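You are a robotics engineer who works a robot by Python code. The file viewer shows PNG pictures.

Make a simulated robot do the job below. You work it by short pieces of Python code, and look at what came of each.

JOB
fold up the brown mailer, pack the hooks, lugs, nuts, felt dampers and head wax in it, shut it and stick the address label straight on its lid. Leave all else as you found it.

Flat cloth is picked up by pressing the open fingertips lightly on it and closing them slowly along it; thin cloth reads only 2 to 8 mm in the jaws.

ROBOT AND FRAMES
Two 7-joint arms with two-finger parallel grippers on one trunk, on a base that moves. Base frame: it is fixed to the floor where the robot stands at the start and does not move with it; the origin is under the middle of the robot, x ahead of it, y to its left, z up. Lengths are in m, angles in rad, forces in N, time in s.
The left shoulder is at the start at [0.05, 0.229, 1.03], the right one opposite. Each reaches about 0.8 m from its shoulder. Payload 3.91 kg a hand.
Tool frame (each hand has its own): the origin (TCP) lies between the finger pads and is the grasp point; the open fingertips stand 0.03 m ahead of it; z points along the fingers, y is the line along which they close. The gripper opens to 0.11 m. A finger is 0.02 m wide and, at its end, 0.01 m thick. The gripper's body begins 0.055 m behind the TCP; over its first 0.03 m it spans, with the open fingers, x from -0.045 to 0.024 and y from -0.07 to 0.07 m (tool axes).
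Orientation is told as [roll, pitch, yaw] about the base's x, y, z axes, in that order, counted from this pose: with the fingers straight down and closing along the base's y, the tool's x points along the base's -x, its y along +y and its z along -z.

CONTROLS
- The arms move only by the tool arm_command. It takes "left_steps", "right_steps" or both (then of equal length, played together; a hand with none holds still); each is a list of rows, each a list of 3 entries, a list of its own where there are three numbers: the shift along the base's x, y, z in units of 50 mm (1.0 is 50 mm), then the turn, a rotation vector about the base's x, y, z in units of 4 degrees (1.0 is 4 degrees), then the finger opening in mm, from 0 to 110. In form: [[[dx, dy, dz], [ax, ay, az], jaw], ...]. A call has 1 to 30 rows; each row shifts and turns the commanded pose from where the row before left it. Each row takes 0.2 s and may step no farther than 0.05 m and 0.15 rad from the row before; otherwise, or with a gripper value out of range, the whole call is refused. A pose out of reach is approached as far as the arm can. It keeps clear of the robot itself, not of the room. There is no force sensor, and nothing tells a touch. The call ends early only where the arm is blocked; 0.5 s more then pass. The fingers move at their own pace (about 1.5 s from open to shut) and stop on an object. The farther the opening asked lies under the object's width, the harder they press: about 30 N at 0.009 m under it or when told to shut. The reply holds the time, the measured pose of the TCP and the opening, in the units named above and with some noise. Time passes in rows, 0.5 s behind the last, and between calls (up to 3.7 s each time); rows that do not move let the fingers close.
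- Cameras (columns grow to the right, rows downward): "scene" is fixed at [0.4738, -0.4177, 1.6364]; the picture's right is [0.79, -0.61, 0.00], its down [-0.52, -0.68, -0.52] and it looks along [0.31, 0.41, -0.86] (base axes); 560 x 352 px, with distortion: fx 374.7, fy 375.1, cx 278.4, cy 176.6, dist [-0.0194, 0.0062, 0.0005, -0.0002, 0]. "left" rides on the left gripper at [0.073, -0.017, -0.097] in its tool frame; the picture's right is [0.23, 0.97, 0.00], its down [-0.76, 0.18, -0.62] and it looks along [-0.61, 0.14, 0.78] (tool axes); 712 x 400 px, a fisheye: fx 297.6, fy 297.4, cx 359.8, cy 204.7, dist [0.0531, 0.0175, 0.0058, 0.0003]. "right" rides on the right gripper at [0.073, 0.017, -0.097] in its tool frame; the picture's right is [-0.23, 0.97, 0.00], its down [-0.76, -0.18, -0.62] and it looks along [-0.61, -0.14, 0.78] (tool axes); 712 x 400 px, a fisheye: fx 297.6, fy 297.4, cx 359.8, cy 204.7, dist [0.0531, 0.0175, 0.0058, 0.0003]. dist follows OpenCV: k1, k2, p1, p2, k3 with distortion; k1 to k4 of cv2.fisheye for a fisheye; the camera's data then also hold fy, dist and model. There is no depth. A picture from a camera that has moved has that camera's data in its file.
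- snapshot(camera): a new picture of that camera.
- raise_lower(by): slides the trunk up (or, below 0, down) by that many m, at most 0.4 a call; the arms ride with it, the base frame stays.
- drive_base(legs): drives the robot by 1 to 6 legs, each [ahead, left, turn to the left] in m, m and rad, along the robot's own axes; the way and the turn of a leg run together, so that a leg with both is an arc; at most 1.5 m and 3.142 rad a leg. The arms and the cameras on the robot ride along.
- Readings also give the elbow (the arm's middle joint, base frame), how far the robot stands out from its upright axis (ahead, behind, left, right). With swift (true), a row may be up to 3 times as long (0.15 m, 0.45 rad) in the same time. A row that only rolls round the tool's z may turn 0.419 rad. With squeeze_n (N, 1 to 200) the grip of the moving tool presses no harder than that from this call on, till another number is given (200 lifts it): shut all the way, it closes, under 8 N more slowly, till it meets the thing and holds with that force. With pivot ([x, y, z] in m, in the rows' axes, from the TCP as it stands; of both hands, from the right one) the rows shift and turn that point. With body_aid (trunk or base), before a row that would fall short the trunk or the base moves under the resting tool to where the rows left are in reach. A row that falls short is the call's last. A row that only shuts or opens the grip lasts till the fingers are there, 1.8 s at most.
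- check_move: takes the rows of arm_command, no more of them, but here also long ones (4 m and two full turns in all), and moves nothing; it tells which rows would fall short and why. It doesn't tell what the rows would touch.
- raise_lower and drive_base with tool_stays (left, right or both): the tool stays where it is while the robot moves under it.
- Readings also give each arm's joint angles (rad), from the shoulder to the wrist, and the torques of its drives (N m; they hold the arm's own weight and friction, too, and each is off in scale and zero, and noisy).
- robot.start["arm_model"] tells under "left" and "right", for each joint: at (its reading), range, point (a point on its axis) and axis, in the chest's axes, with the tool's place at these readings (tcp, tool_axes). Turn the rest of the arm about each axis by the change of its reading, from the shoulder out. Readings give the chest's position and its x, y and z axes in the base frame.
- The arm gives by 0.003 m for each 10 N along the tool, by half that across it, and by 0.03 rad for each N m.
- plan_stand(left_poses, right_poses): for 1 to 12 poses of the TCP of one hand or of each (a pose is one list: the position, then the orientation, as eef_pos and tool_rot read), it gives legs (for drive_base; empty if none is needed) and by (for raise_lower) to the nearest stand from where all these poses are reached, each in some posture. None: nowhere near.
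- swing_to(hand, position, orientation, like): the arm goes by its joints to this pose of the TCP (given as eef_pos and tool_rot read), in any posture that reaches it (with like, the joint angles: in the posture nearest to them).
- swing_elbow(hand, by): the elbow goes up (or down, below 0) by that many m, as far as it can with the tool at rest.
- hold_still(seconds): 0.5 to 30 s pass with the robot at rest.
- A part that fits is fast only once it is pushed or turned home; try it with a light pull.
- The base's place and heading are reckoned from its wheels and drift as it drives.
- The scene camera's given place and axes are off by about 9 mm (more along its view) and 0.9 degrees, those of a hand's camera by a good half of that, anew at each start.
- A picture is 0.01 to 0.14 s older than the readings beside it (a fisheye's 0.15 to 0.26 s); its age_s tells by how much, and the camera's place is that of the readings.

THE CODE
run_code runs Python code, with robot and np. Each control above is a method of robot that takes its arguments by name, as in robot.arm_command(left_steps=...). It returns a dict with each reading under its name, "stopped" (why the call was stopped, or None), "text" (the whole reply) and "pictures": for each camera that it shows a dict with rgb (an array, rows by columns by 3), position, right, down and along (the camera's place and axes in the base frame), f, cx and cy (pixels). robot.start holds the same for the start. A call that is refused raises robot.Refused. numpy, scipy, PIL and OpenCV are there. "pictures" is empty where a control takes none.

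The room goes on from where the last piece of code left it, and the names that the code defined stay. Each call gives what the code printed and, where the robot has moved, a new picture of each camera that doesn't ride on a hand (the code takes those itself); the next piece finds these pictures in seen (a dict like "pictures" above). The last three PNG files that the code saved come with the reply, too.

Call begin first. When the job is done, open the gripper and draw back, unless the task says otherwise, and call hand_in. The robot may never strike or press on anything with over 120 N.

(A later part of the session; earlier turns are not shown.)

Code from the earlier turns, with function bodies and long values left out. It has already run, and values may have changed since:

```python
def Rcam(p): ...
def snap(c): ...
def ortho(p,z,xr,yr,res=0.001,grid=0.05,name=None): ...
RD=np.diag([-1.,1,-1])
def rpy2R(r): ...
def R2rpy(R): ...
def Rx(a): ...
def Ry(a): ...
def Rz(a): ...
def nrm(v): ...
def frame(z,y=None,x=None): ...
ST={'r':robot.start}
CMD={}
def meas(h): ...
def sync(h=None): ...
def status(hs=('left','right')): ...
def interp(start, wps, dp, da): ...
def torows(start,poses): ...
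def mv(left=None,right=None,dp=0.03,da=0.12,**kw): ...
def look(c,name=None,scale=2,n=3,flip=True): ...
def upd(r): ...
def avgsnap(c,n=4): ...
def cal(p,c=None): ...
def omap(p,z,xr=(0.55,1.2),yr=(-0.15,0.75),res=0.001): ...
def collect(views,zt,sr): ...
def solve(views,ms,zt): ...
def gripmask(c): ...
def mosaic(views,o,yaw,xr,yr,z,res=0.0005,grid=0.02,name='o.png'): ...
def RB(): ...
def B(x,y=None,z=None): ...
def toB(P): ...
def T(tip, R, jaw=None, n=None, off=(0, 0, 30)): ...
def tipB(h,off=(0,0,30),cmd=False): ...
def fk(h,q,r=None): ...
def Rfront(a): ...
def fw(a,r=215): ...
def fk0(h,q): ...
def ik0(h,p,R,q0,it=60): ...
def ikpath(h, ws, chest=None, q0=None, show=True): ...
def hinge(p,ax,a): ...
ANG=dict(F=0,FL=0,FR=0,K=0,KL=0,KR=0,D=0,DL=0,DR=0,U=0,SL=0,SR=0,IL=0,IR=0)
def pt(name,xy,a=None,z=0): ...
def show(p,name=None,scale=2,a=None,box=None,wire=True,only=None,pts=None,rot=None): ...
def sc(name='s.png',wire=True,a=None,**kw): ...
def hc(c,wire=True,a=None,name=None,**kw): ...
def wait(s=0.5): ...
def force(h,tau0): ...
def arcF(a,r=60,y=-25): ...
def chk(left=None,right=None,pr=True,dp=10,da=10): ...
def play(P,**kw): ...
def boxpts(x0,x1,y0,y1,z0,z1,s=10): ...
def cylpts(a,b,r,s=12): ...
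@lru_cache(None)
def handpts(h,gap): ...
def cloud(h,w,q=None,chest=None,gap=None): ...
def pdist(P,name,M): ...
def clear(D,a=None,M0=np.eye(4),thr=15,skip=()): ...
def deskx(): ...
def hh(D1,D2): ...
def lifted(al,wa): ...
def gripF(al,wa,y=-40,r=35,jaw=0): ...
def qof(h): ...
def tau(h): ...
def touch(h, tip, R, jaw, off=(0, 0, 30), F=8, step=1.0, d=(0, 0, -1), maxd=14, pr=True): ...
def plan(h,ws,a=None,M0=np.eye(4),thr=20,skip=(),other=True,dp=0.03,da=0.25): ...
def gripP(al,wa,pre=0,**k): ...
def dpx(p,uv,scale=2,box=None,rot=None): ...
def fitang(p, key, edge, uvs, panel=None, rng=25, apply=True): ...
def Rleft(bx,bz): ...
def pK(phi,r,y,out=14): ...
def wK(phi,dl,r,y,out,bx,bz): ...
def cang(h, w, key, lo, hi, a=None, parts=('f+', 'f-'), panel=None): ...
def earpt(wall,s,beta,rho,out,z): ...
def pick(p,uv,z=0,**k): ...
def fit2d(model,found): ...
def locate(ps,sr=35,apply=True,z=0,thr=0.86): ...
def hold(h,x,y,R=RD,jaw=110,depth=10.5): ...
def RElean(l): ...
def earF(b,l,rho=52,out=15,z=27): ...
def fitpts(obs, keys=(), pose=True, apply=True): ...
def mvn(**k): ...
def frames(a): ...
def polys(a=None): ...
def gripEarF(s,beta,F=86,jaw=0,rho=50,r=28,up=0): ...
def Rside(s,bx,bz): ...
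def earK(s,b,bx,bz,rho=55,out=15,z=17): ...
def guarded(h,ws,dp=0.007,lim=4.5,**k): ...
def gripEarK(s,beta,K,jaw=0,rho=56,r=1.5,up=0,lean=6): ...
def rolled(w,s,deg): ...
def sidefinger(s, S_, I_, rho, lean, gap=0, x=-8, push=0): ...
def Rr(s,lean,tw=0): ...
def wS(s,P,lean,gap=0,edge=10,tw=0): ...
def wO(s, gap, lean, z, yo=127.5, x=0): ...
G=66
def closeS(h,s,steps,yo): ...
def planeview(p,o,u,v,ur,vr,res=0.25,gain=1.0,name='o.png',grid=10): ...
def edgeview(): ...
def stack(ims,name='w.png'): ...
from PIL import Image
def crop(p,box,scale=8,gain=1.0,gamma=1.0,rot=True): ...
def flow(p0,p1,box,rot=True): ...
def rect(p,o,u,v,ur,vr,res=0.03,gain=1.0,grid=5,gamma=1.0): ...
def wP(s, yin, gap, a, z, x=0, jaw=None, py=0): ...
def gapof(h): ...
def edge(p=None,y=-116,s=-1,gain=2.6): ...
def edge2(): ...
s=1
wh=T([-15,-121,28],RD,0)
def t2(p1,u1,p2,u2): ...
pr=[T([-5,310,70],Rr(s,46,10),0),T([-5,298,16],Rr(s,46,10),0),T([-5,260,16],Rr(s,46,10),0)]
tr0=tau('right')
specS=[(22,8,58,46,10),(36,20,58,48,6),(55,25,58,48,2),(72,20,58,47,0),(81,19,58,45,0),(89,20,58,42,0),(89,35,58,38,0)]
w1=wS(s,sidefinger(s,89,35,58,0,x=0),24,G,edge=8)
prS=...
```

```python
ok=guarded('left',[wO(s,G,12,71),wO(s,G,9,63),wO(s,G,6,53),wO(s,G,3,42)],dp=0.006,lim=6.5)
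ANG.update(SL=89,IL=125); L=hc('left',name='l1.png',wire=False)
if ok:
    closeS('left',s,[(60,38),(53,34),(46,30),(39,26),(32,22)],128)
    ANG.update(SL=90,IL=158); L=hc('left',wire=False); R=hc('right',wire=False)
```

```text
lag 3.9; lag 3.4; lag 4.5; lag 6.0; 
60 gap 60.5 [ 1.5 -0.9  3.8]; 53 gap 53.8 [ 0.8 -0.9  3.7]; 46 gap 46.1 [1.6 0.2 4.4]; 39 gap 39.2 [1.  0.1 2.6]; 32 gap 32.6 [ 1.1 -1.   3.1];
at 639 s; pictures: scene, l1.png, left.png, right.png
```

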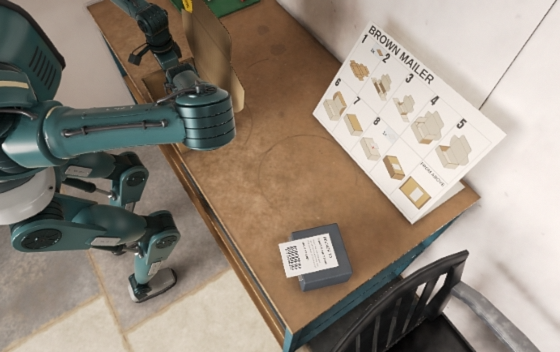

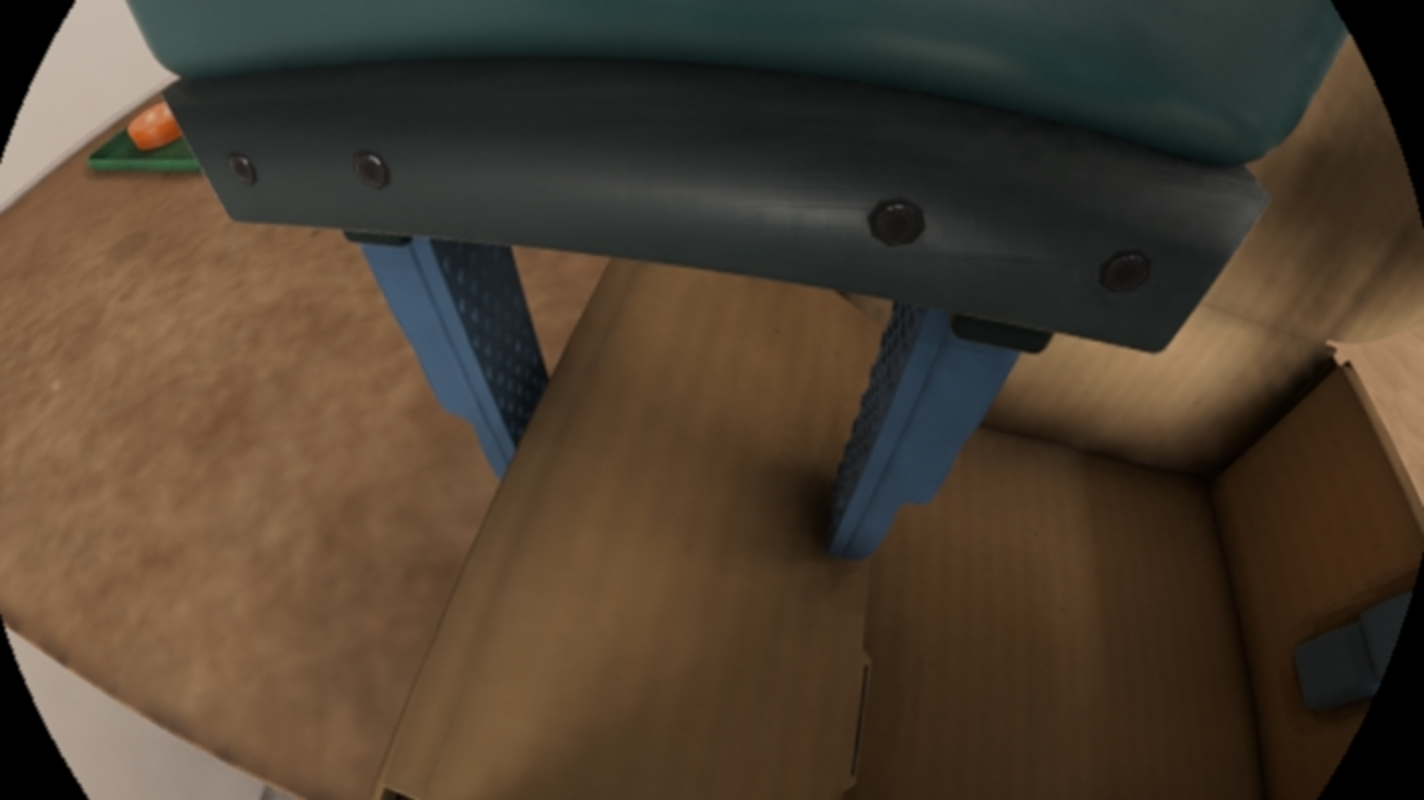

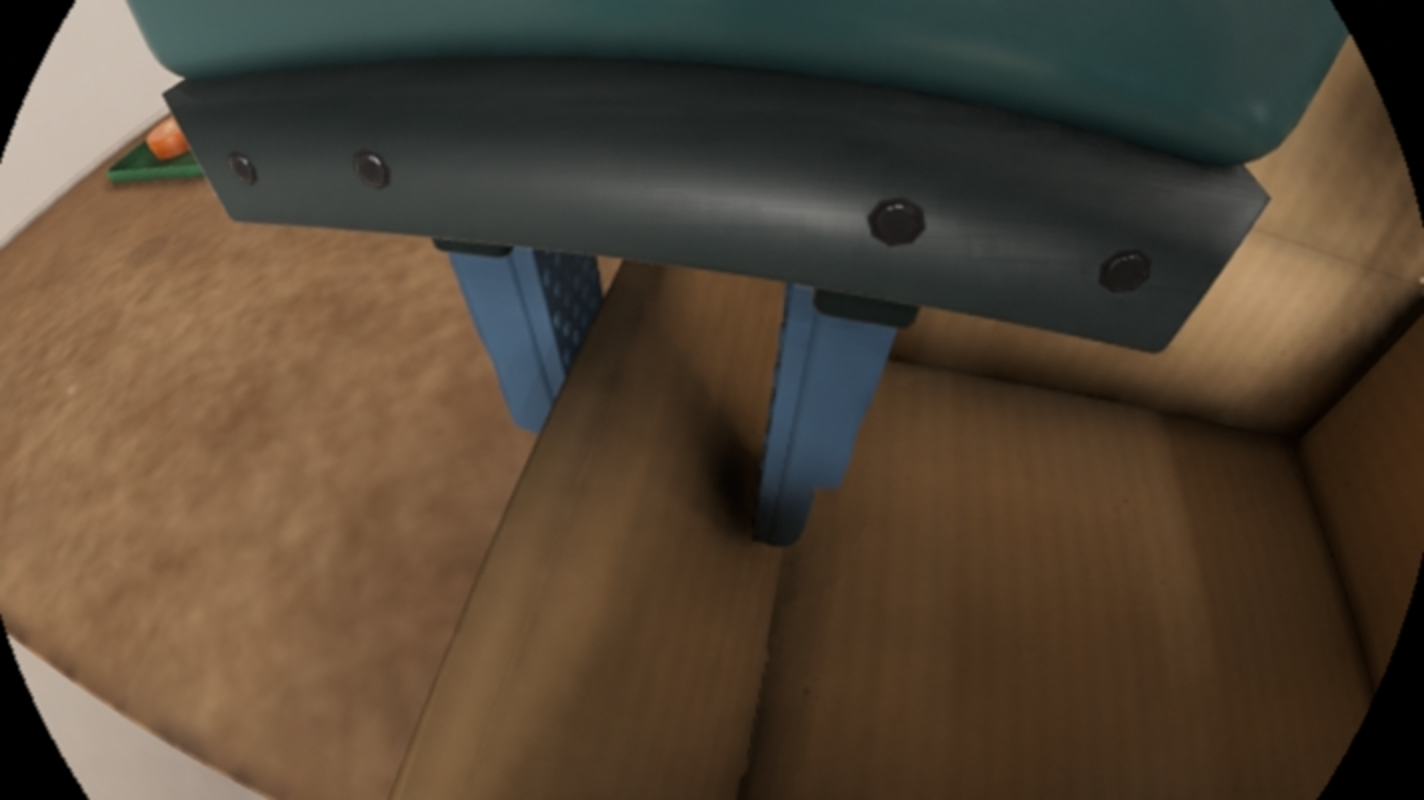

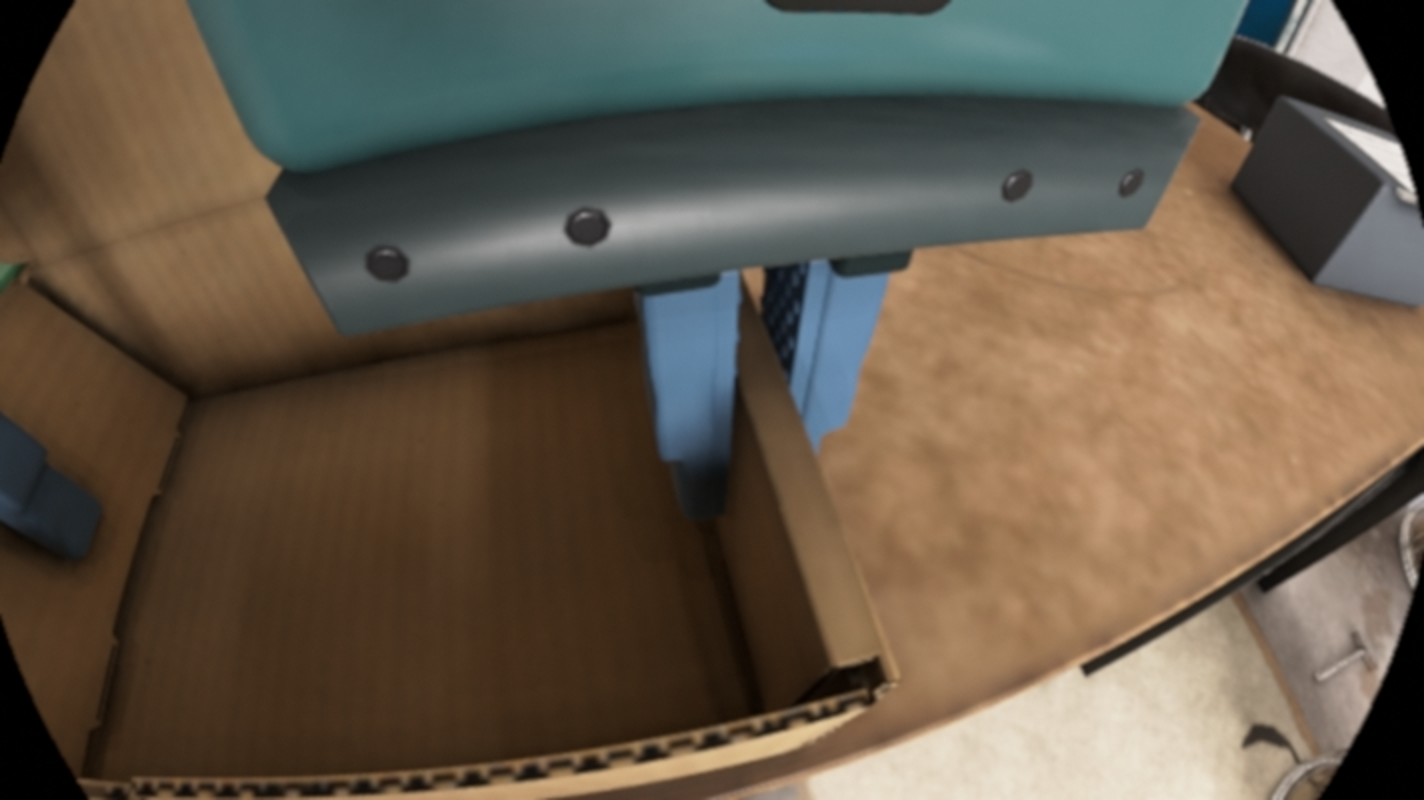

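```python
mv(right=T([-15,-118,30],RD,44)); wait(0.3)
mv(left=[wP(1,103,25,2,15,x=0),wP(1,110,22,4,12,x=-4,py=4)],dp=0.004,da=0.04,squeeze_n=12); wait(0.4)
mv(left=[wP(1,113,22,5,12,x=-12,py=10),wP(1,113,22,5,14,x=-28,py=22)],dp=0.005,da=0.05); wait(0.4)
mv(left=wP(1,116.5,15,5,13,x=-28,py=22,jaw=0),squeeze_n=6); wait(1.5)
status()
wv=T([-15,-85,70],Rx(22)@Rz(10)@RD,44)
plan('right',[T([-15,-118,95],RD,44),T([-15,-70,95],Rx(20)@RD,44)],thr=12)
R=hc('right',wire=False); L=hc('left',wire=False)
```

```text
Traceback (most recent call last):
  File "code111", line 2, in <module>
    mv(right=T([-15,-118,30],RD,44)); wait(0.3)
                                      ~~~~^^^^^
  File "code17", line 48, in wait
    def wait(s=0.5): ST['r']=robot.hold_still(seconds=s)
                             ~~~~~~~~~~~~~~~~^^^^^^^^^^^
Refused: 0.3 is not a number from 0.5 to 30
at 640 s; pictures: scene
```

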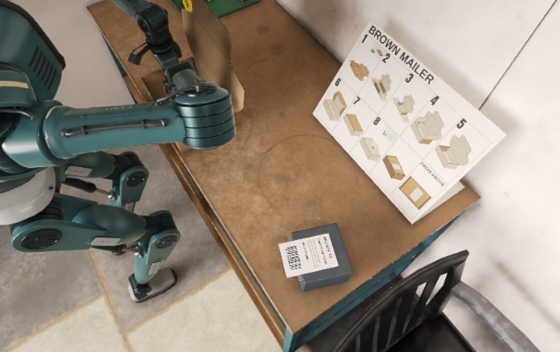

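```python
def wait(s=0.5): ST['r']=robot.hold_still(seconds=max(s,0.5))
mv(left=[wP(1,103,25,2,15,x=0),wP(1,110,22,4,12,x=-4,py=4)],dp=0.004,da=0.04,squeeze_n=12); wait(0.4)
mv(left=[wP(1,113,22,5,12,x=-12,py=10),wP(1,113,22,5,14,x=-28,py=22)],dp=0.005,da=0.05); wait(0.4)
mv(left=wP(1,116.5,15,5,13,x=-28,py=22,jaw=0),squeeze_n=6); wait(1.5)
status()
plan('right',[T([-15,-118,95],RD,44),T([-15,-70,95],Rx(20)@RD,44)],thr=12)
R=hc('right',wire=False); L=hc('left',wire=False)
```

```text
!!! PROBLEM: None ["left joints allow a turn about the tool's z of: [4.189, -2.094]"]
left pos [0.7196 0.4227 0.8176] rpy [ 2.   2.6 -6.4] gap 27.0 err mm [ 3.9 -3.9 11.7] rerr [-2.1 -1.1 -0.2] 
    q [1.164, 0.583, -1.557, 1.838, 1.22, -1.508, 1.239] tau [5.75, 2.88, 0.14, -0.5, 0.11, -2.15, 0.01] elb [0.6494, 0.7009, 1.0473]
t 640.7 stopped None chest [0.3172, 0.3427, 1.154]
Traceback (most recent call last):
  File "code112", line 3, in <module>
    mv(left=[wP(1,103,25,2,15,x=0),wP(1,110,22,4,12,x=-4,py=4)],dp=0.004,da=0.04,squeeze_n=12); wait(0.4)
    ~~^^^^^^^^^^^^^^^^^^^^^^^^^^^^^^^^^^^^^^^^^^^^^^^^^^^^^^^^^^^^^^^^^^^^^^^^^^^^^^^^^^^^^^^^
  File "code4", line 64, in mv
    return play(P,**kw)
RuntimeError: move failed
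at 641 s; pictures: scene
```

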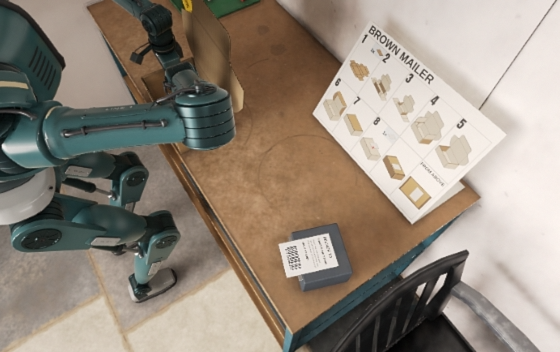

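```python
w=wP(1,110,22,4,12,x=-4,py=4); CMD['left']=[w[0],w[1],22]
R0=avgsnap('right',6); L0=hc('left',wire=False,name='l0.png')
mv(left=wP(1,105,27,2,23,x=-2,py=2,jaw=27),dp=0.004); wait()
status(('left',))
R=hc('right',wire=False)
def edgeL(p,y=116,z=(-9,14)): return rect(p,[0,y,0],[1,0,0],[0,0,1],(-82,82),z,res=0.115,gain=2.6,grid=10)
Image.fromarray(np.vstack([edgeL(R0,105,(-10,35)),edgeL(R,105,(-10,35))])).save('a.png')
```

```text
left pos [0.7182 0.4248 0.8205] rpy [ 2.1  2.1 -6.5] gap 28.0 err mm [ 1.7 -0.2  3.5] rerr [ 0.1  0.1 -0.2] 
    q [1.166, 0.593, -1.553, 1.857, 1.213, -1.513, 1.246] tau [12.12, -0.18, 5.82, 1.68, 0.13, -0.27, -0.02] elb [0.6445, 0.7051, 1.0496]
t 642.4 stopped None chest [0.3179, 0.3432, 1.154]
at 642 s; pictures: scene, l0.png, right.png, a.png
```

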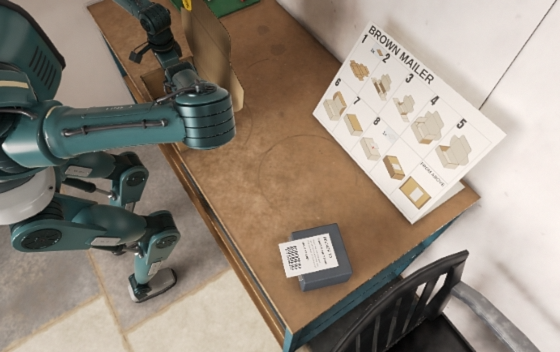

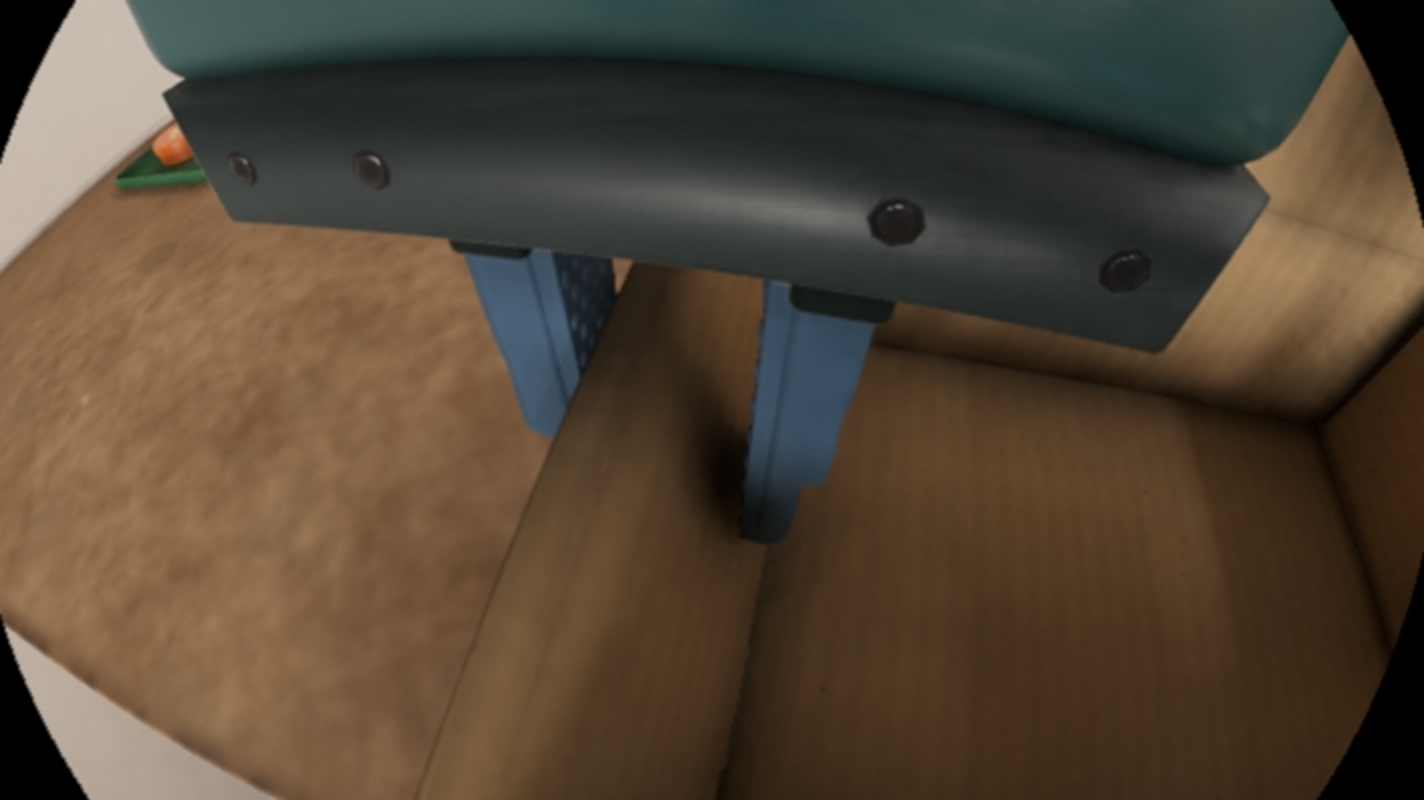

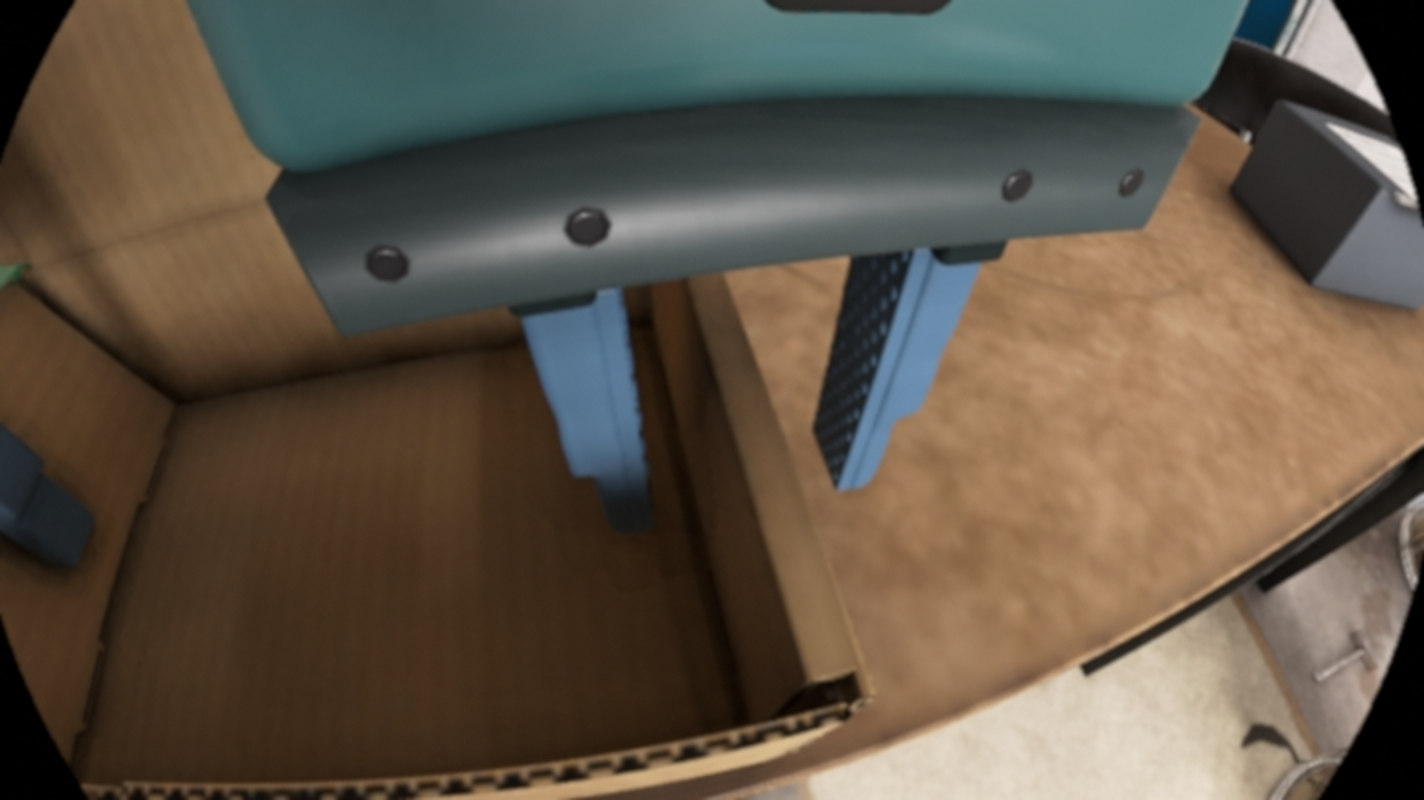

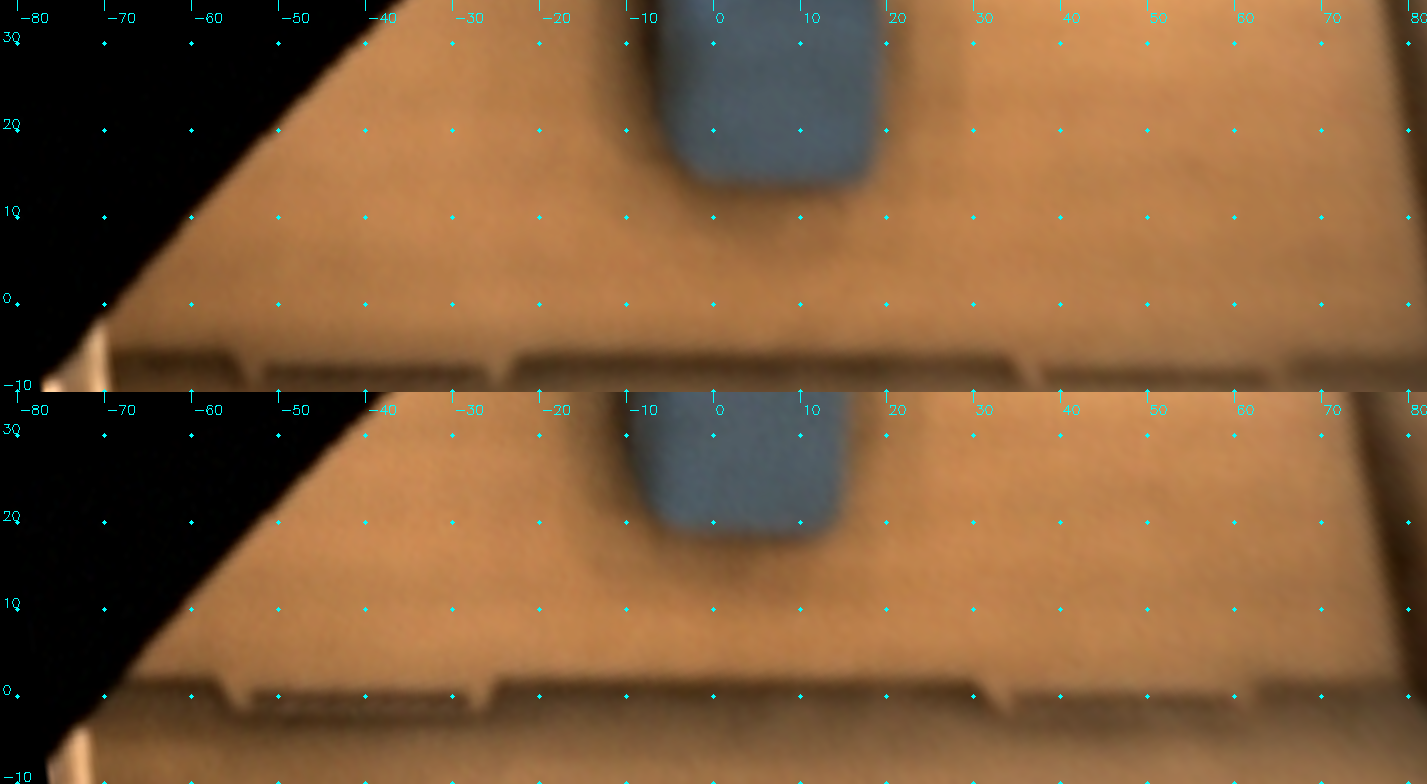

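```python
CMD['left'][0]=CMD['left'][0]+np.array([0.0013,0,0.0027])
for yin,g,a in [(108,22,2),(112,17,2),(115,13.5,2)]:
    mv(left=wP(1,yin,g,a,26.5,x=-2,py=2),dp=0.003,squeeze_n=20); wait(0.5); print(tipB('left'),ST['r']['left_finger_gap'])
R=avgsnap('right',6); ims=[edgeL(R,116,(-10,25))]
status()
Image.fromarray(np.vstack(ims)).save('a.png')
L=hc('left',wire=False)
```

```text
[ -1.8916 117.6145  26.9289] 0.0253
[ -1.0927 119.9498  27.2254] 0.0242
[ -2.1647 121.4394  26.5254] 0.0233
left pos [0.7167 0.4284 0.8205] rpy [ 1.1  2.1 -6.3] gap 23.3 err mm [-0.1  0.2  0. ] rerr [-0.8  0.2  0. ] 
    q [1.162, 0.616, -1.546, 1.874, 1.215, -1.499, 1.243] tau [10.85, 1.46, 4.62, 1.44, -0.21, -0.89, 0.02] elb [0.6421, 0.7095, 1.0463]
right pos [0.6755 0.1952 0.8234] rpy [ 0.2 -0.3 -6.2] gap 44.2 err mm [-1.   2.6 -0.6] rerr [ 0.2 -0.4  0.2] 
    q [1.667, 0.543, -2.166, 2.002, -1.742, 1.038, -1.632] tau [7.65, -0.15, 6.43, 0.79, 0.07, 0.02, 0.0] elb [0.6093, -0.0537, 1.1673]
t 645.8 stopped None chest [0.3179, 0.3431, 1.154]
at 646 s; pictures: scene, a.png, left.png
```

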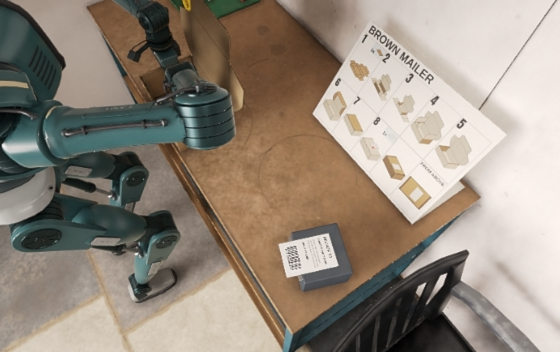

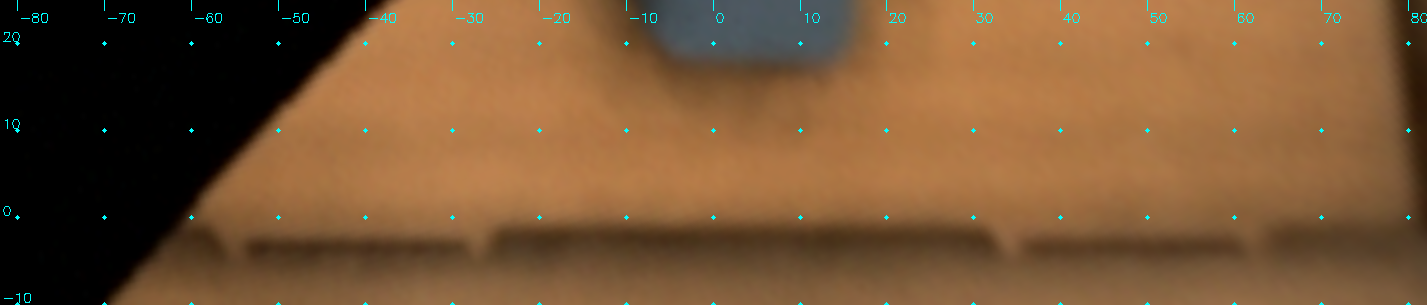

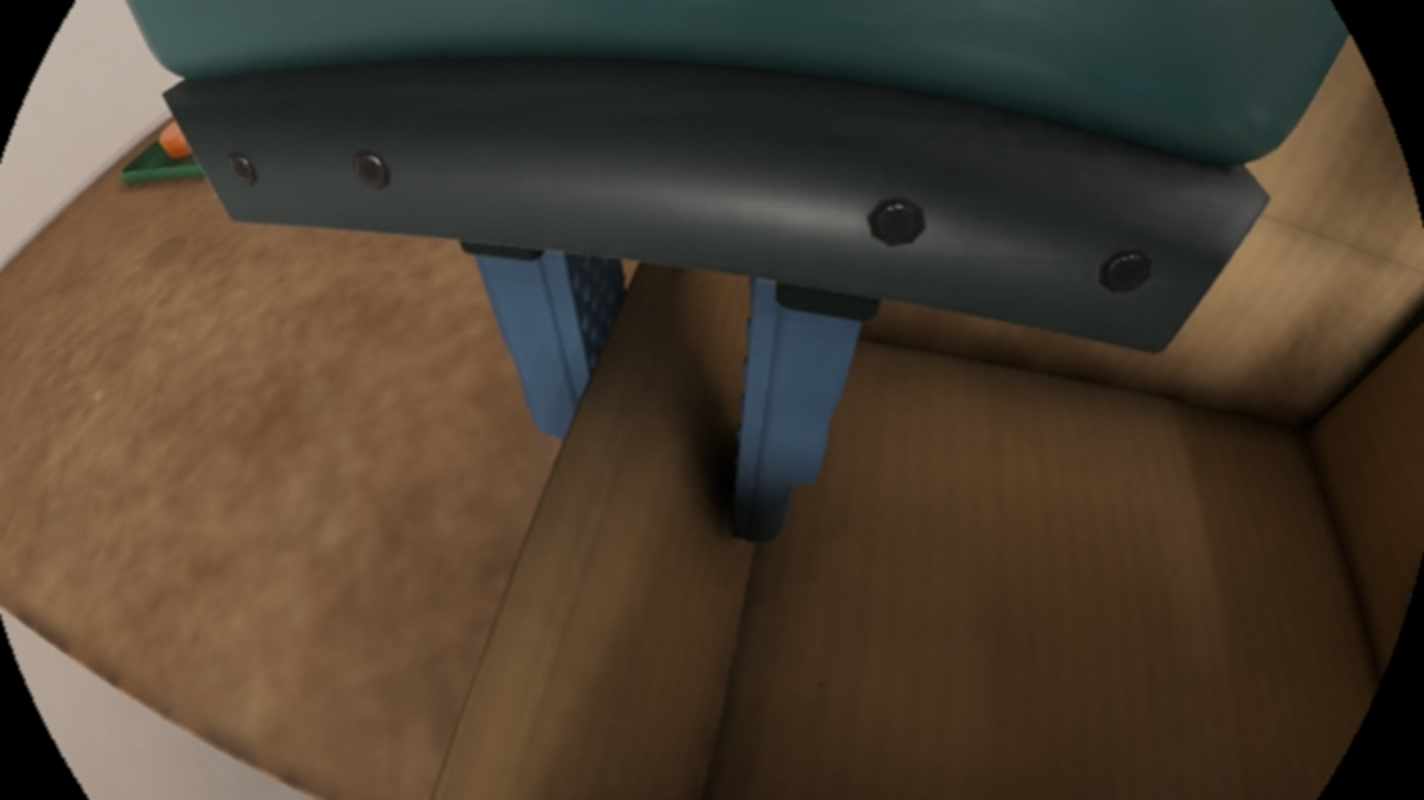

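```python
def gp(h): return round(ST['r'][h+'_finger_gap']*1e3,1)
mv(left=wP(1,114,14,1,27.5,x=-2,py=2,jaw=8),dp=0.003,squeeze_n=30); wait(1); print(tipB('left'),gp('left'))
R=avgsnap('right',6); ims=[edgeL(R,116,(-10,25))]
status(('left',))
Image.fromarray(np.vstack(ims)).save('a.png')
L=hc('left',wire=False)
```

```text
[ -2.4327 120.9263  29.5186] 19.7
left pos [0.7164 0.4284 0.8235] rpy [ 0.2  2.  -6.3] gap 19.7 err mm [-0.4  0.4  2. ] rerr [-0.8  0.1  0. ] 
    q [1.159, 0.625, -1.539, 1.88, 1.22, -1.489, 1.237] tau [11.1, 0.47, 5.24, 1.81, -0.11, -0.44, 0.01] elb [0.6417, 0.7133, 1.0496]
t 647.7 stopped None chest [0.3179, 0.3433, 1.154]
at 648 s; pictures: scene, a.png, left.png
```

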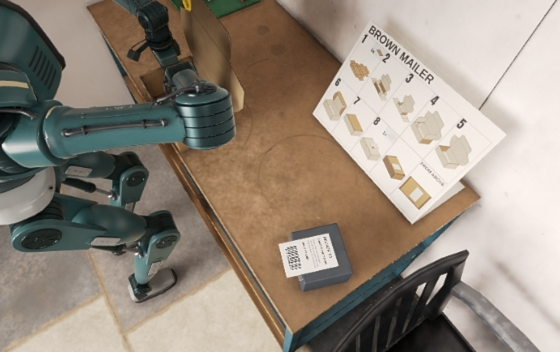

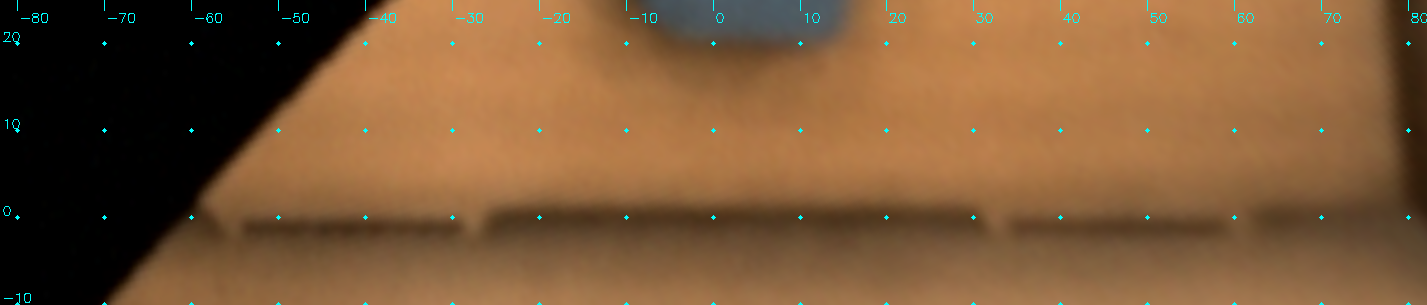

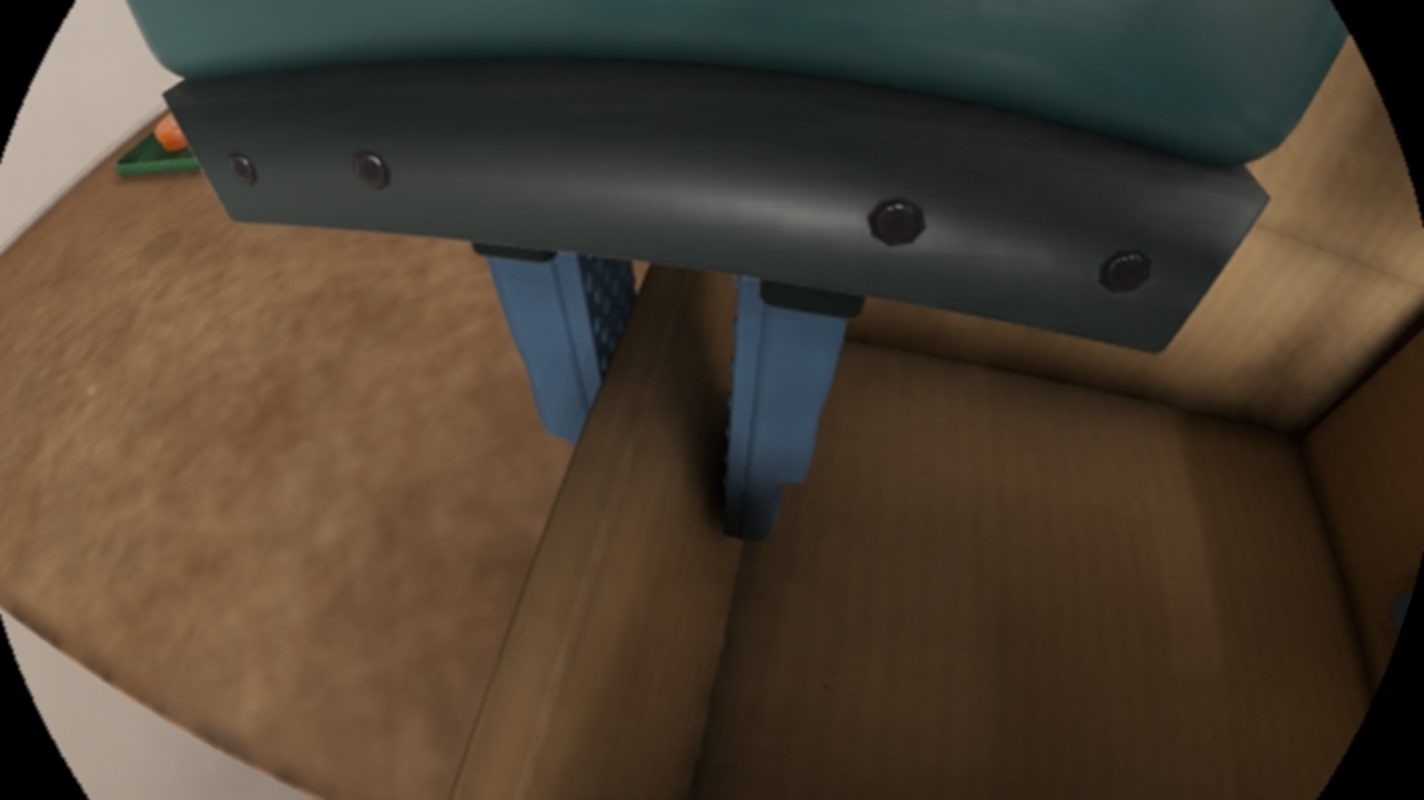

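```python
mv(left=wP(1,114,14,1,28,x=-2,py=2,jaw=30)); wait(0.5)
R=avgsnap('right',6); ims=[edgeL(R,116,(-10,25))]
t0=tau('left')
mv(left=wP(1,114,14,0,19,x=-2,py=2,jaw=30),dp=0.003); wait(0.5); print(tipB('left'),gp('left'),force('left',t0))
z=tipB('left')[2]
mv(left=wP(1,114,14,0,z,x=-2,py=2,jaw=0),squeeze_n=30); wait(1); print(tipB('left'),gp('left'),force('left',t0))
R=avgsnap('right',6); ims.append(edgeL(R,116,(-10,25)))
Image.fromarray(np.vstack(ims)).save('a.png')
L=hc('left',wire=False); R=hc('right',wire=False)
```

```text
[ -0.6373 120.4389  20.4205] 29.7 [-1.7764  2.4777  0.6919]
[ -1.0714 122.2632  22.2238] 18.6 [-1.1691  1.3073 -2.3569]
at 652 s; pictures: scene, a.png, left.png, right.png
```

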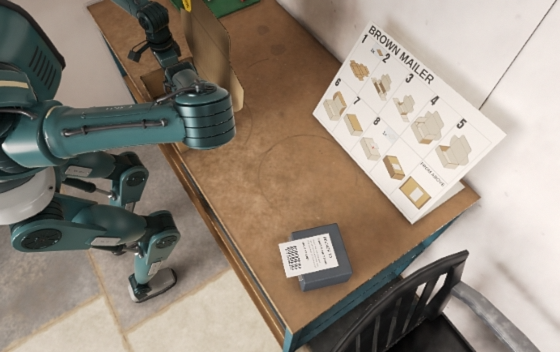

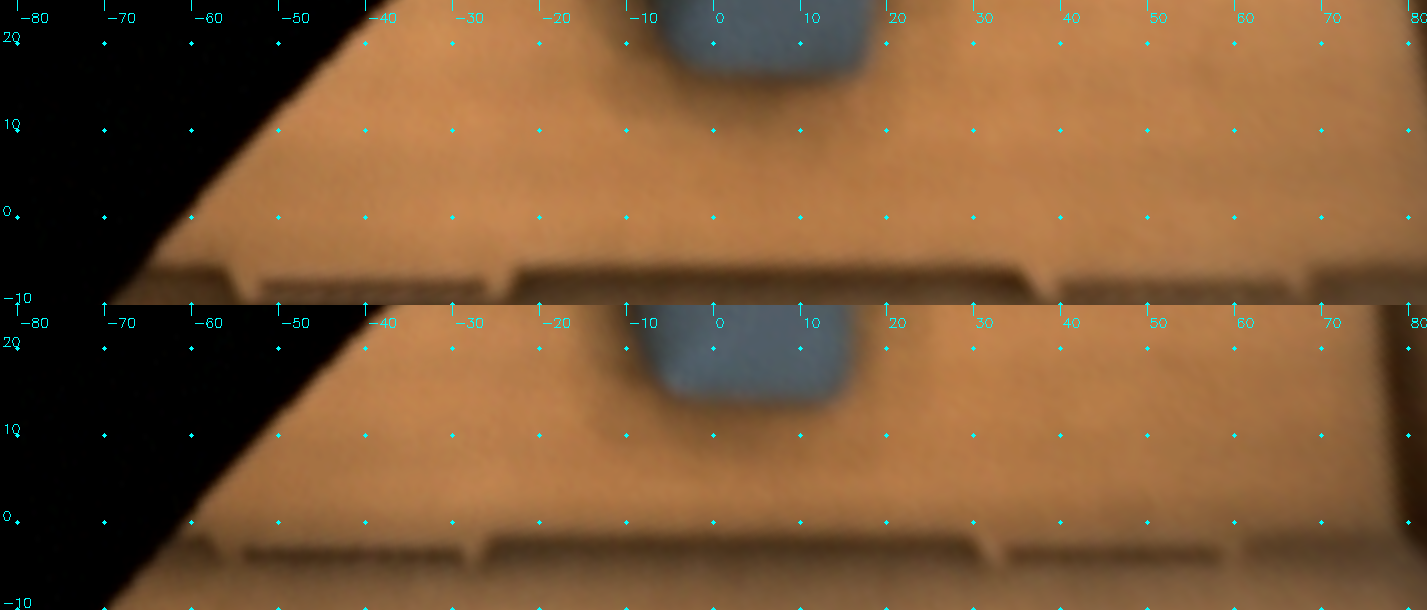

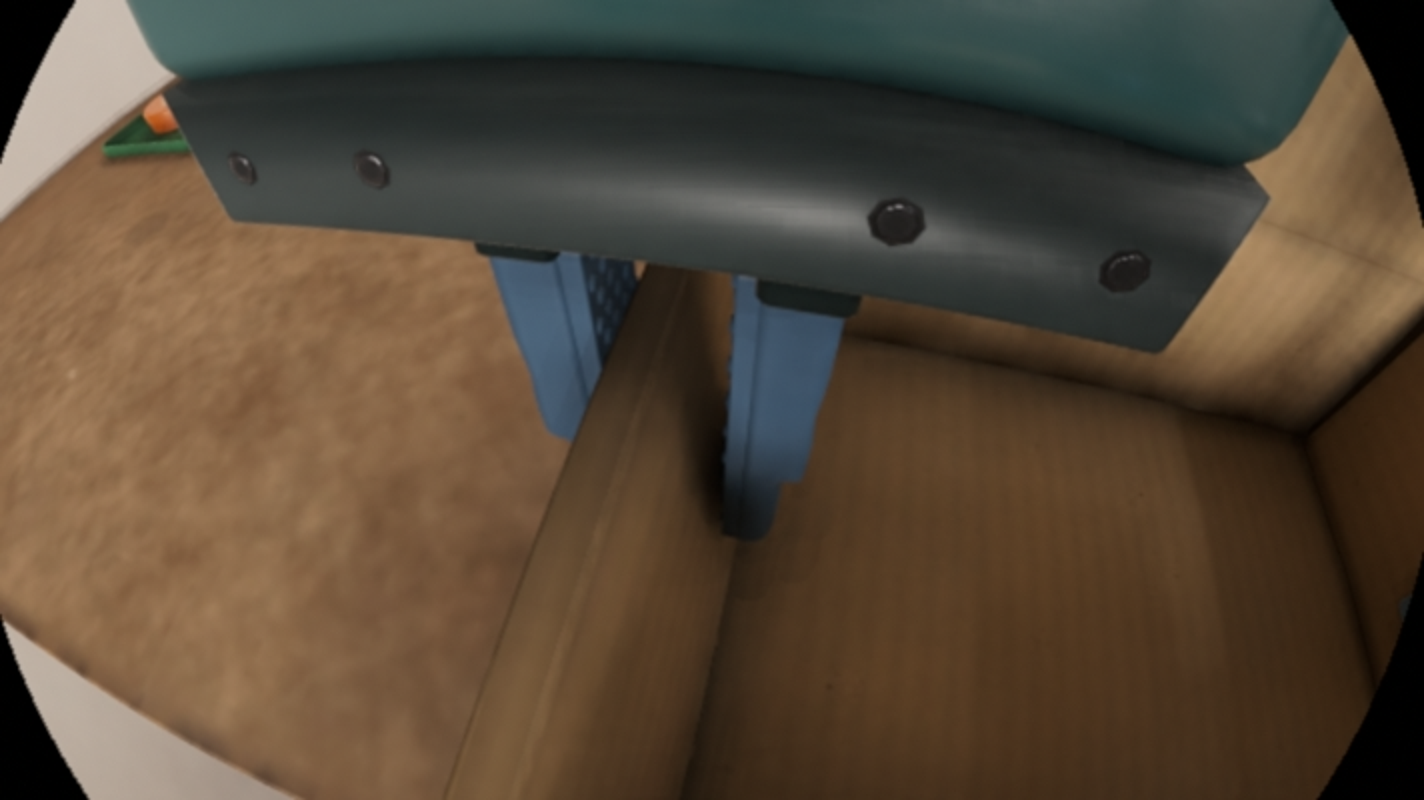

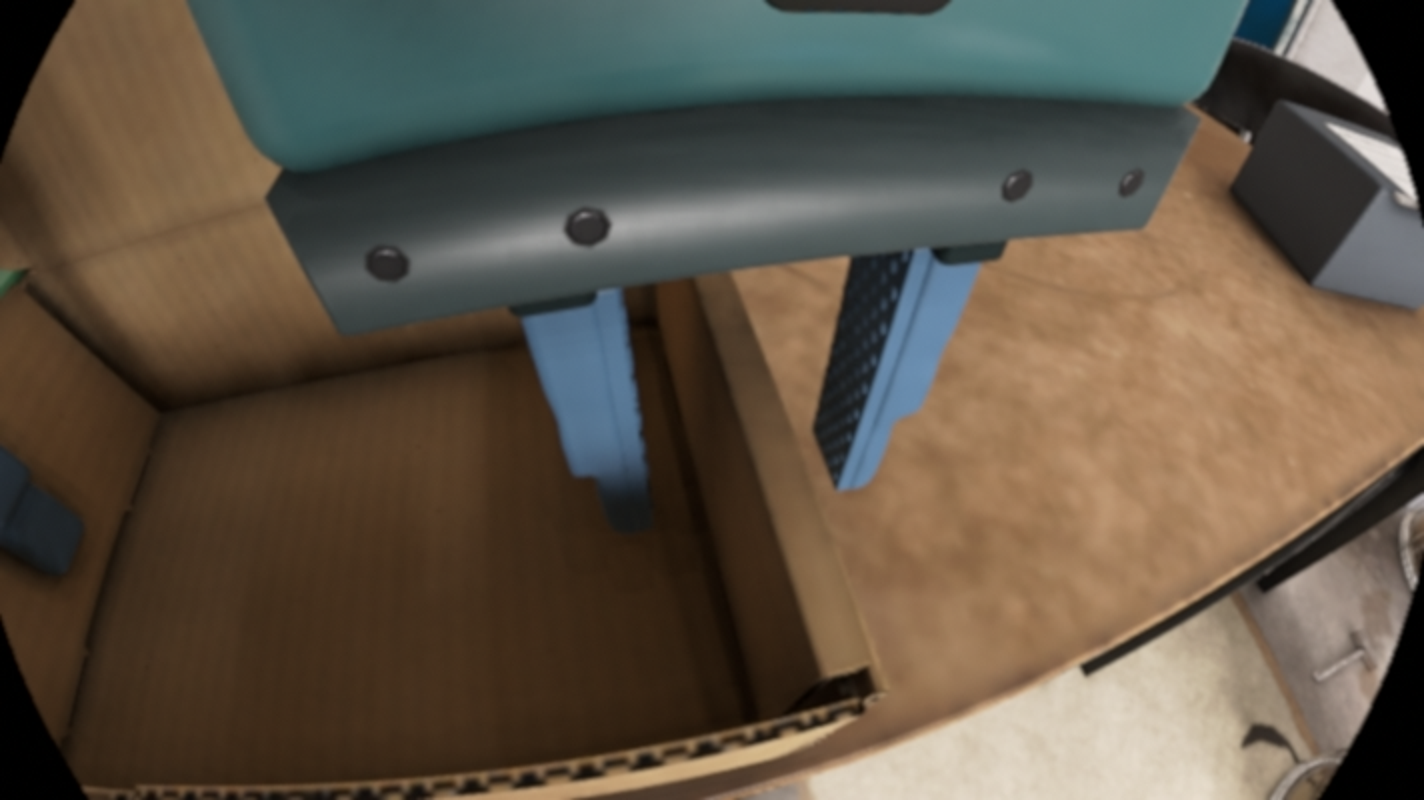

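```python
mv(left=wP(1,103,25,0,22,x=-2,py=1,jaw=30),dp=0.004)
mv(left=wP(1,88,40,0,22,x=-2,py=1),dp=0.004); mv(left=wP(1,76,52,0,22,x=-2,py=1),dp=0.004); wait(0.5)
t0=tau('left')
ok=guarded('left',[wP(1,76,52,0,12,x=-2,py=0),wP(1,76,52,0,4.5,x=-2,py=0)],dp=0.004,lim=3); wait(0.5); print(tipB('left'),gp('left'),force('left',t0))
R=hc('right',wire=False,name='r0.png')
if ok:
    for yin,g in [(86,42),(95,33),(103,25)]:
        mv(left=wP(1,yin,g,0,4.5,x=-2),dp=0.003,squeeze_n=30); print(tipB('left').round(1),gp('left'))
    mv(left=wP(1,113,16,2,4.5,x=-2,jaw=0),dp=0.003,squeeze_n=30); wait(1); print(tipB('left').round(1),gp('left'),force('left',t0))
    R=avgsnap('right',6); Image.fromarray(edgeL(R,116,(-10,25))).save('a.png')
    L=hc('left',wire=False)
```

```text
lag 2.2; lag 0.9; 
[ -1.8131 101.2495   4.0001] 52.2 [-0.1143 -0.0725  0.4212]
[ -1.3 106.8   4.6] 41.5
[ -2.9 112.2   5.8] 32.9
[ -1.1 115.8   6.2] 26.4
[ -1.8 119.9   6.8] 9.0 [-0.9435  0.5323 -3.1829]
at 662 s; pictures: scene, r0.png, a.png, left.png
```

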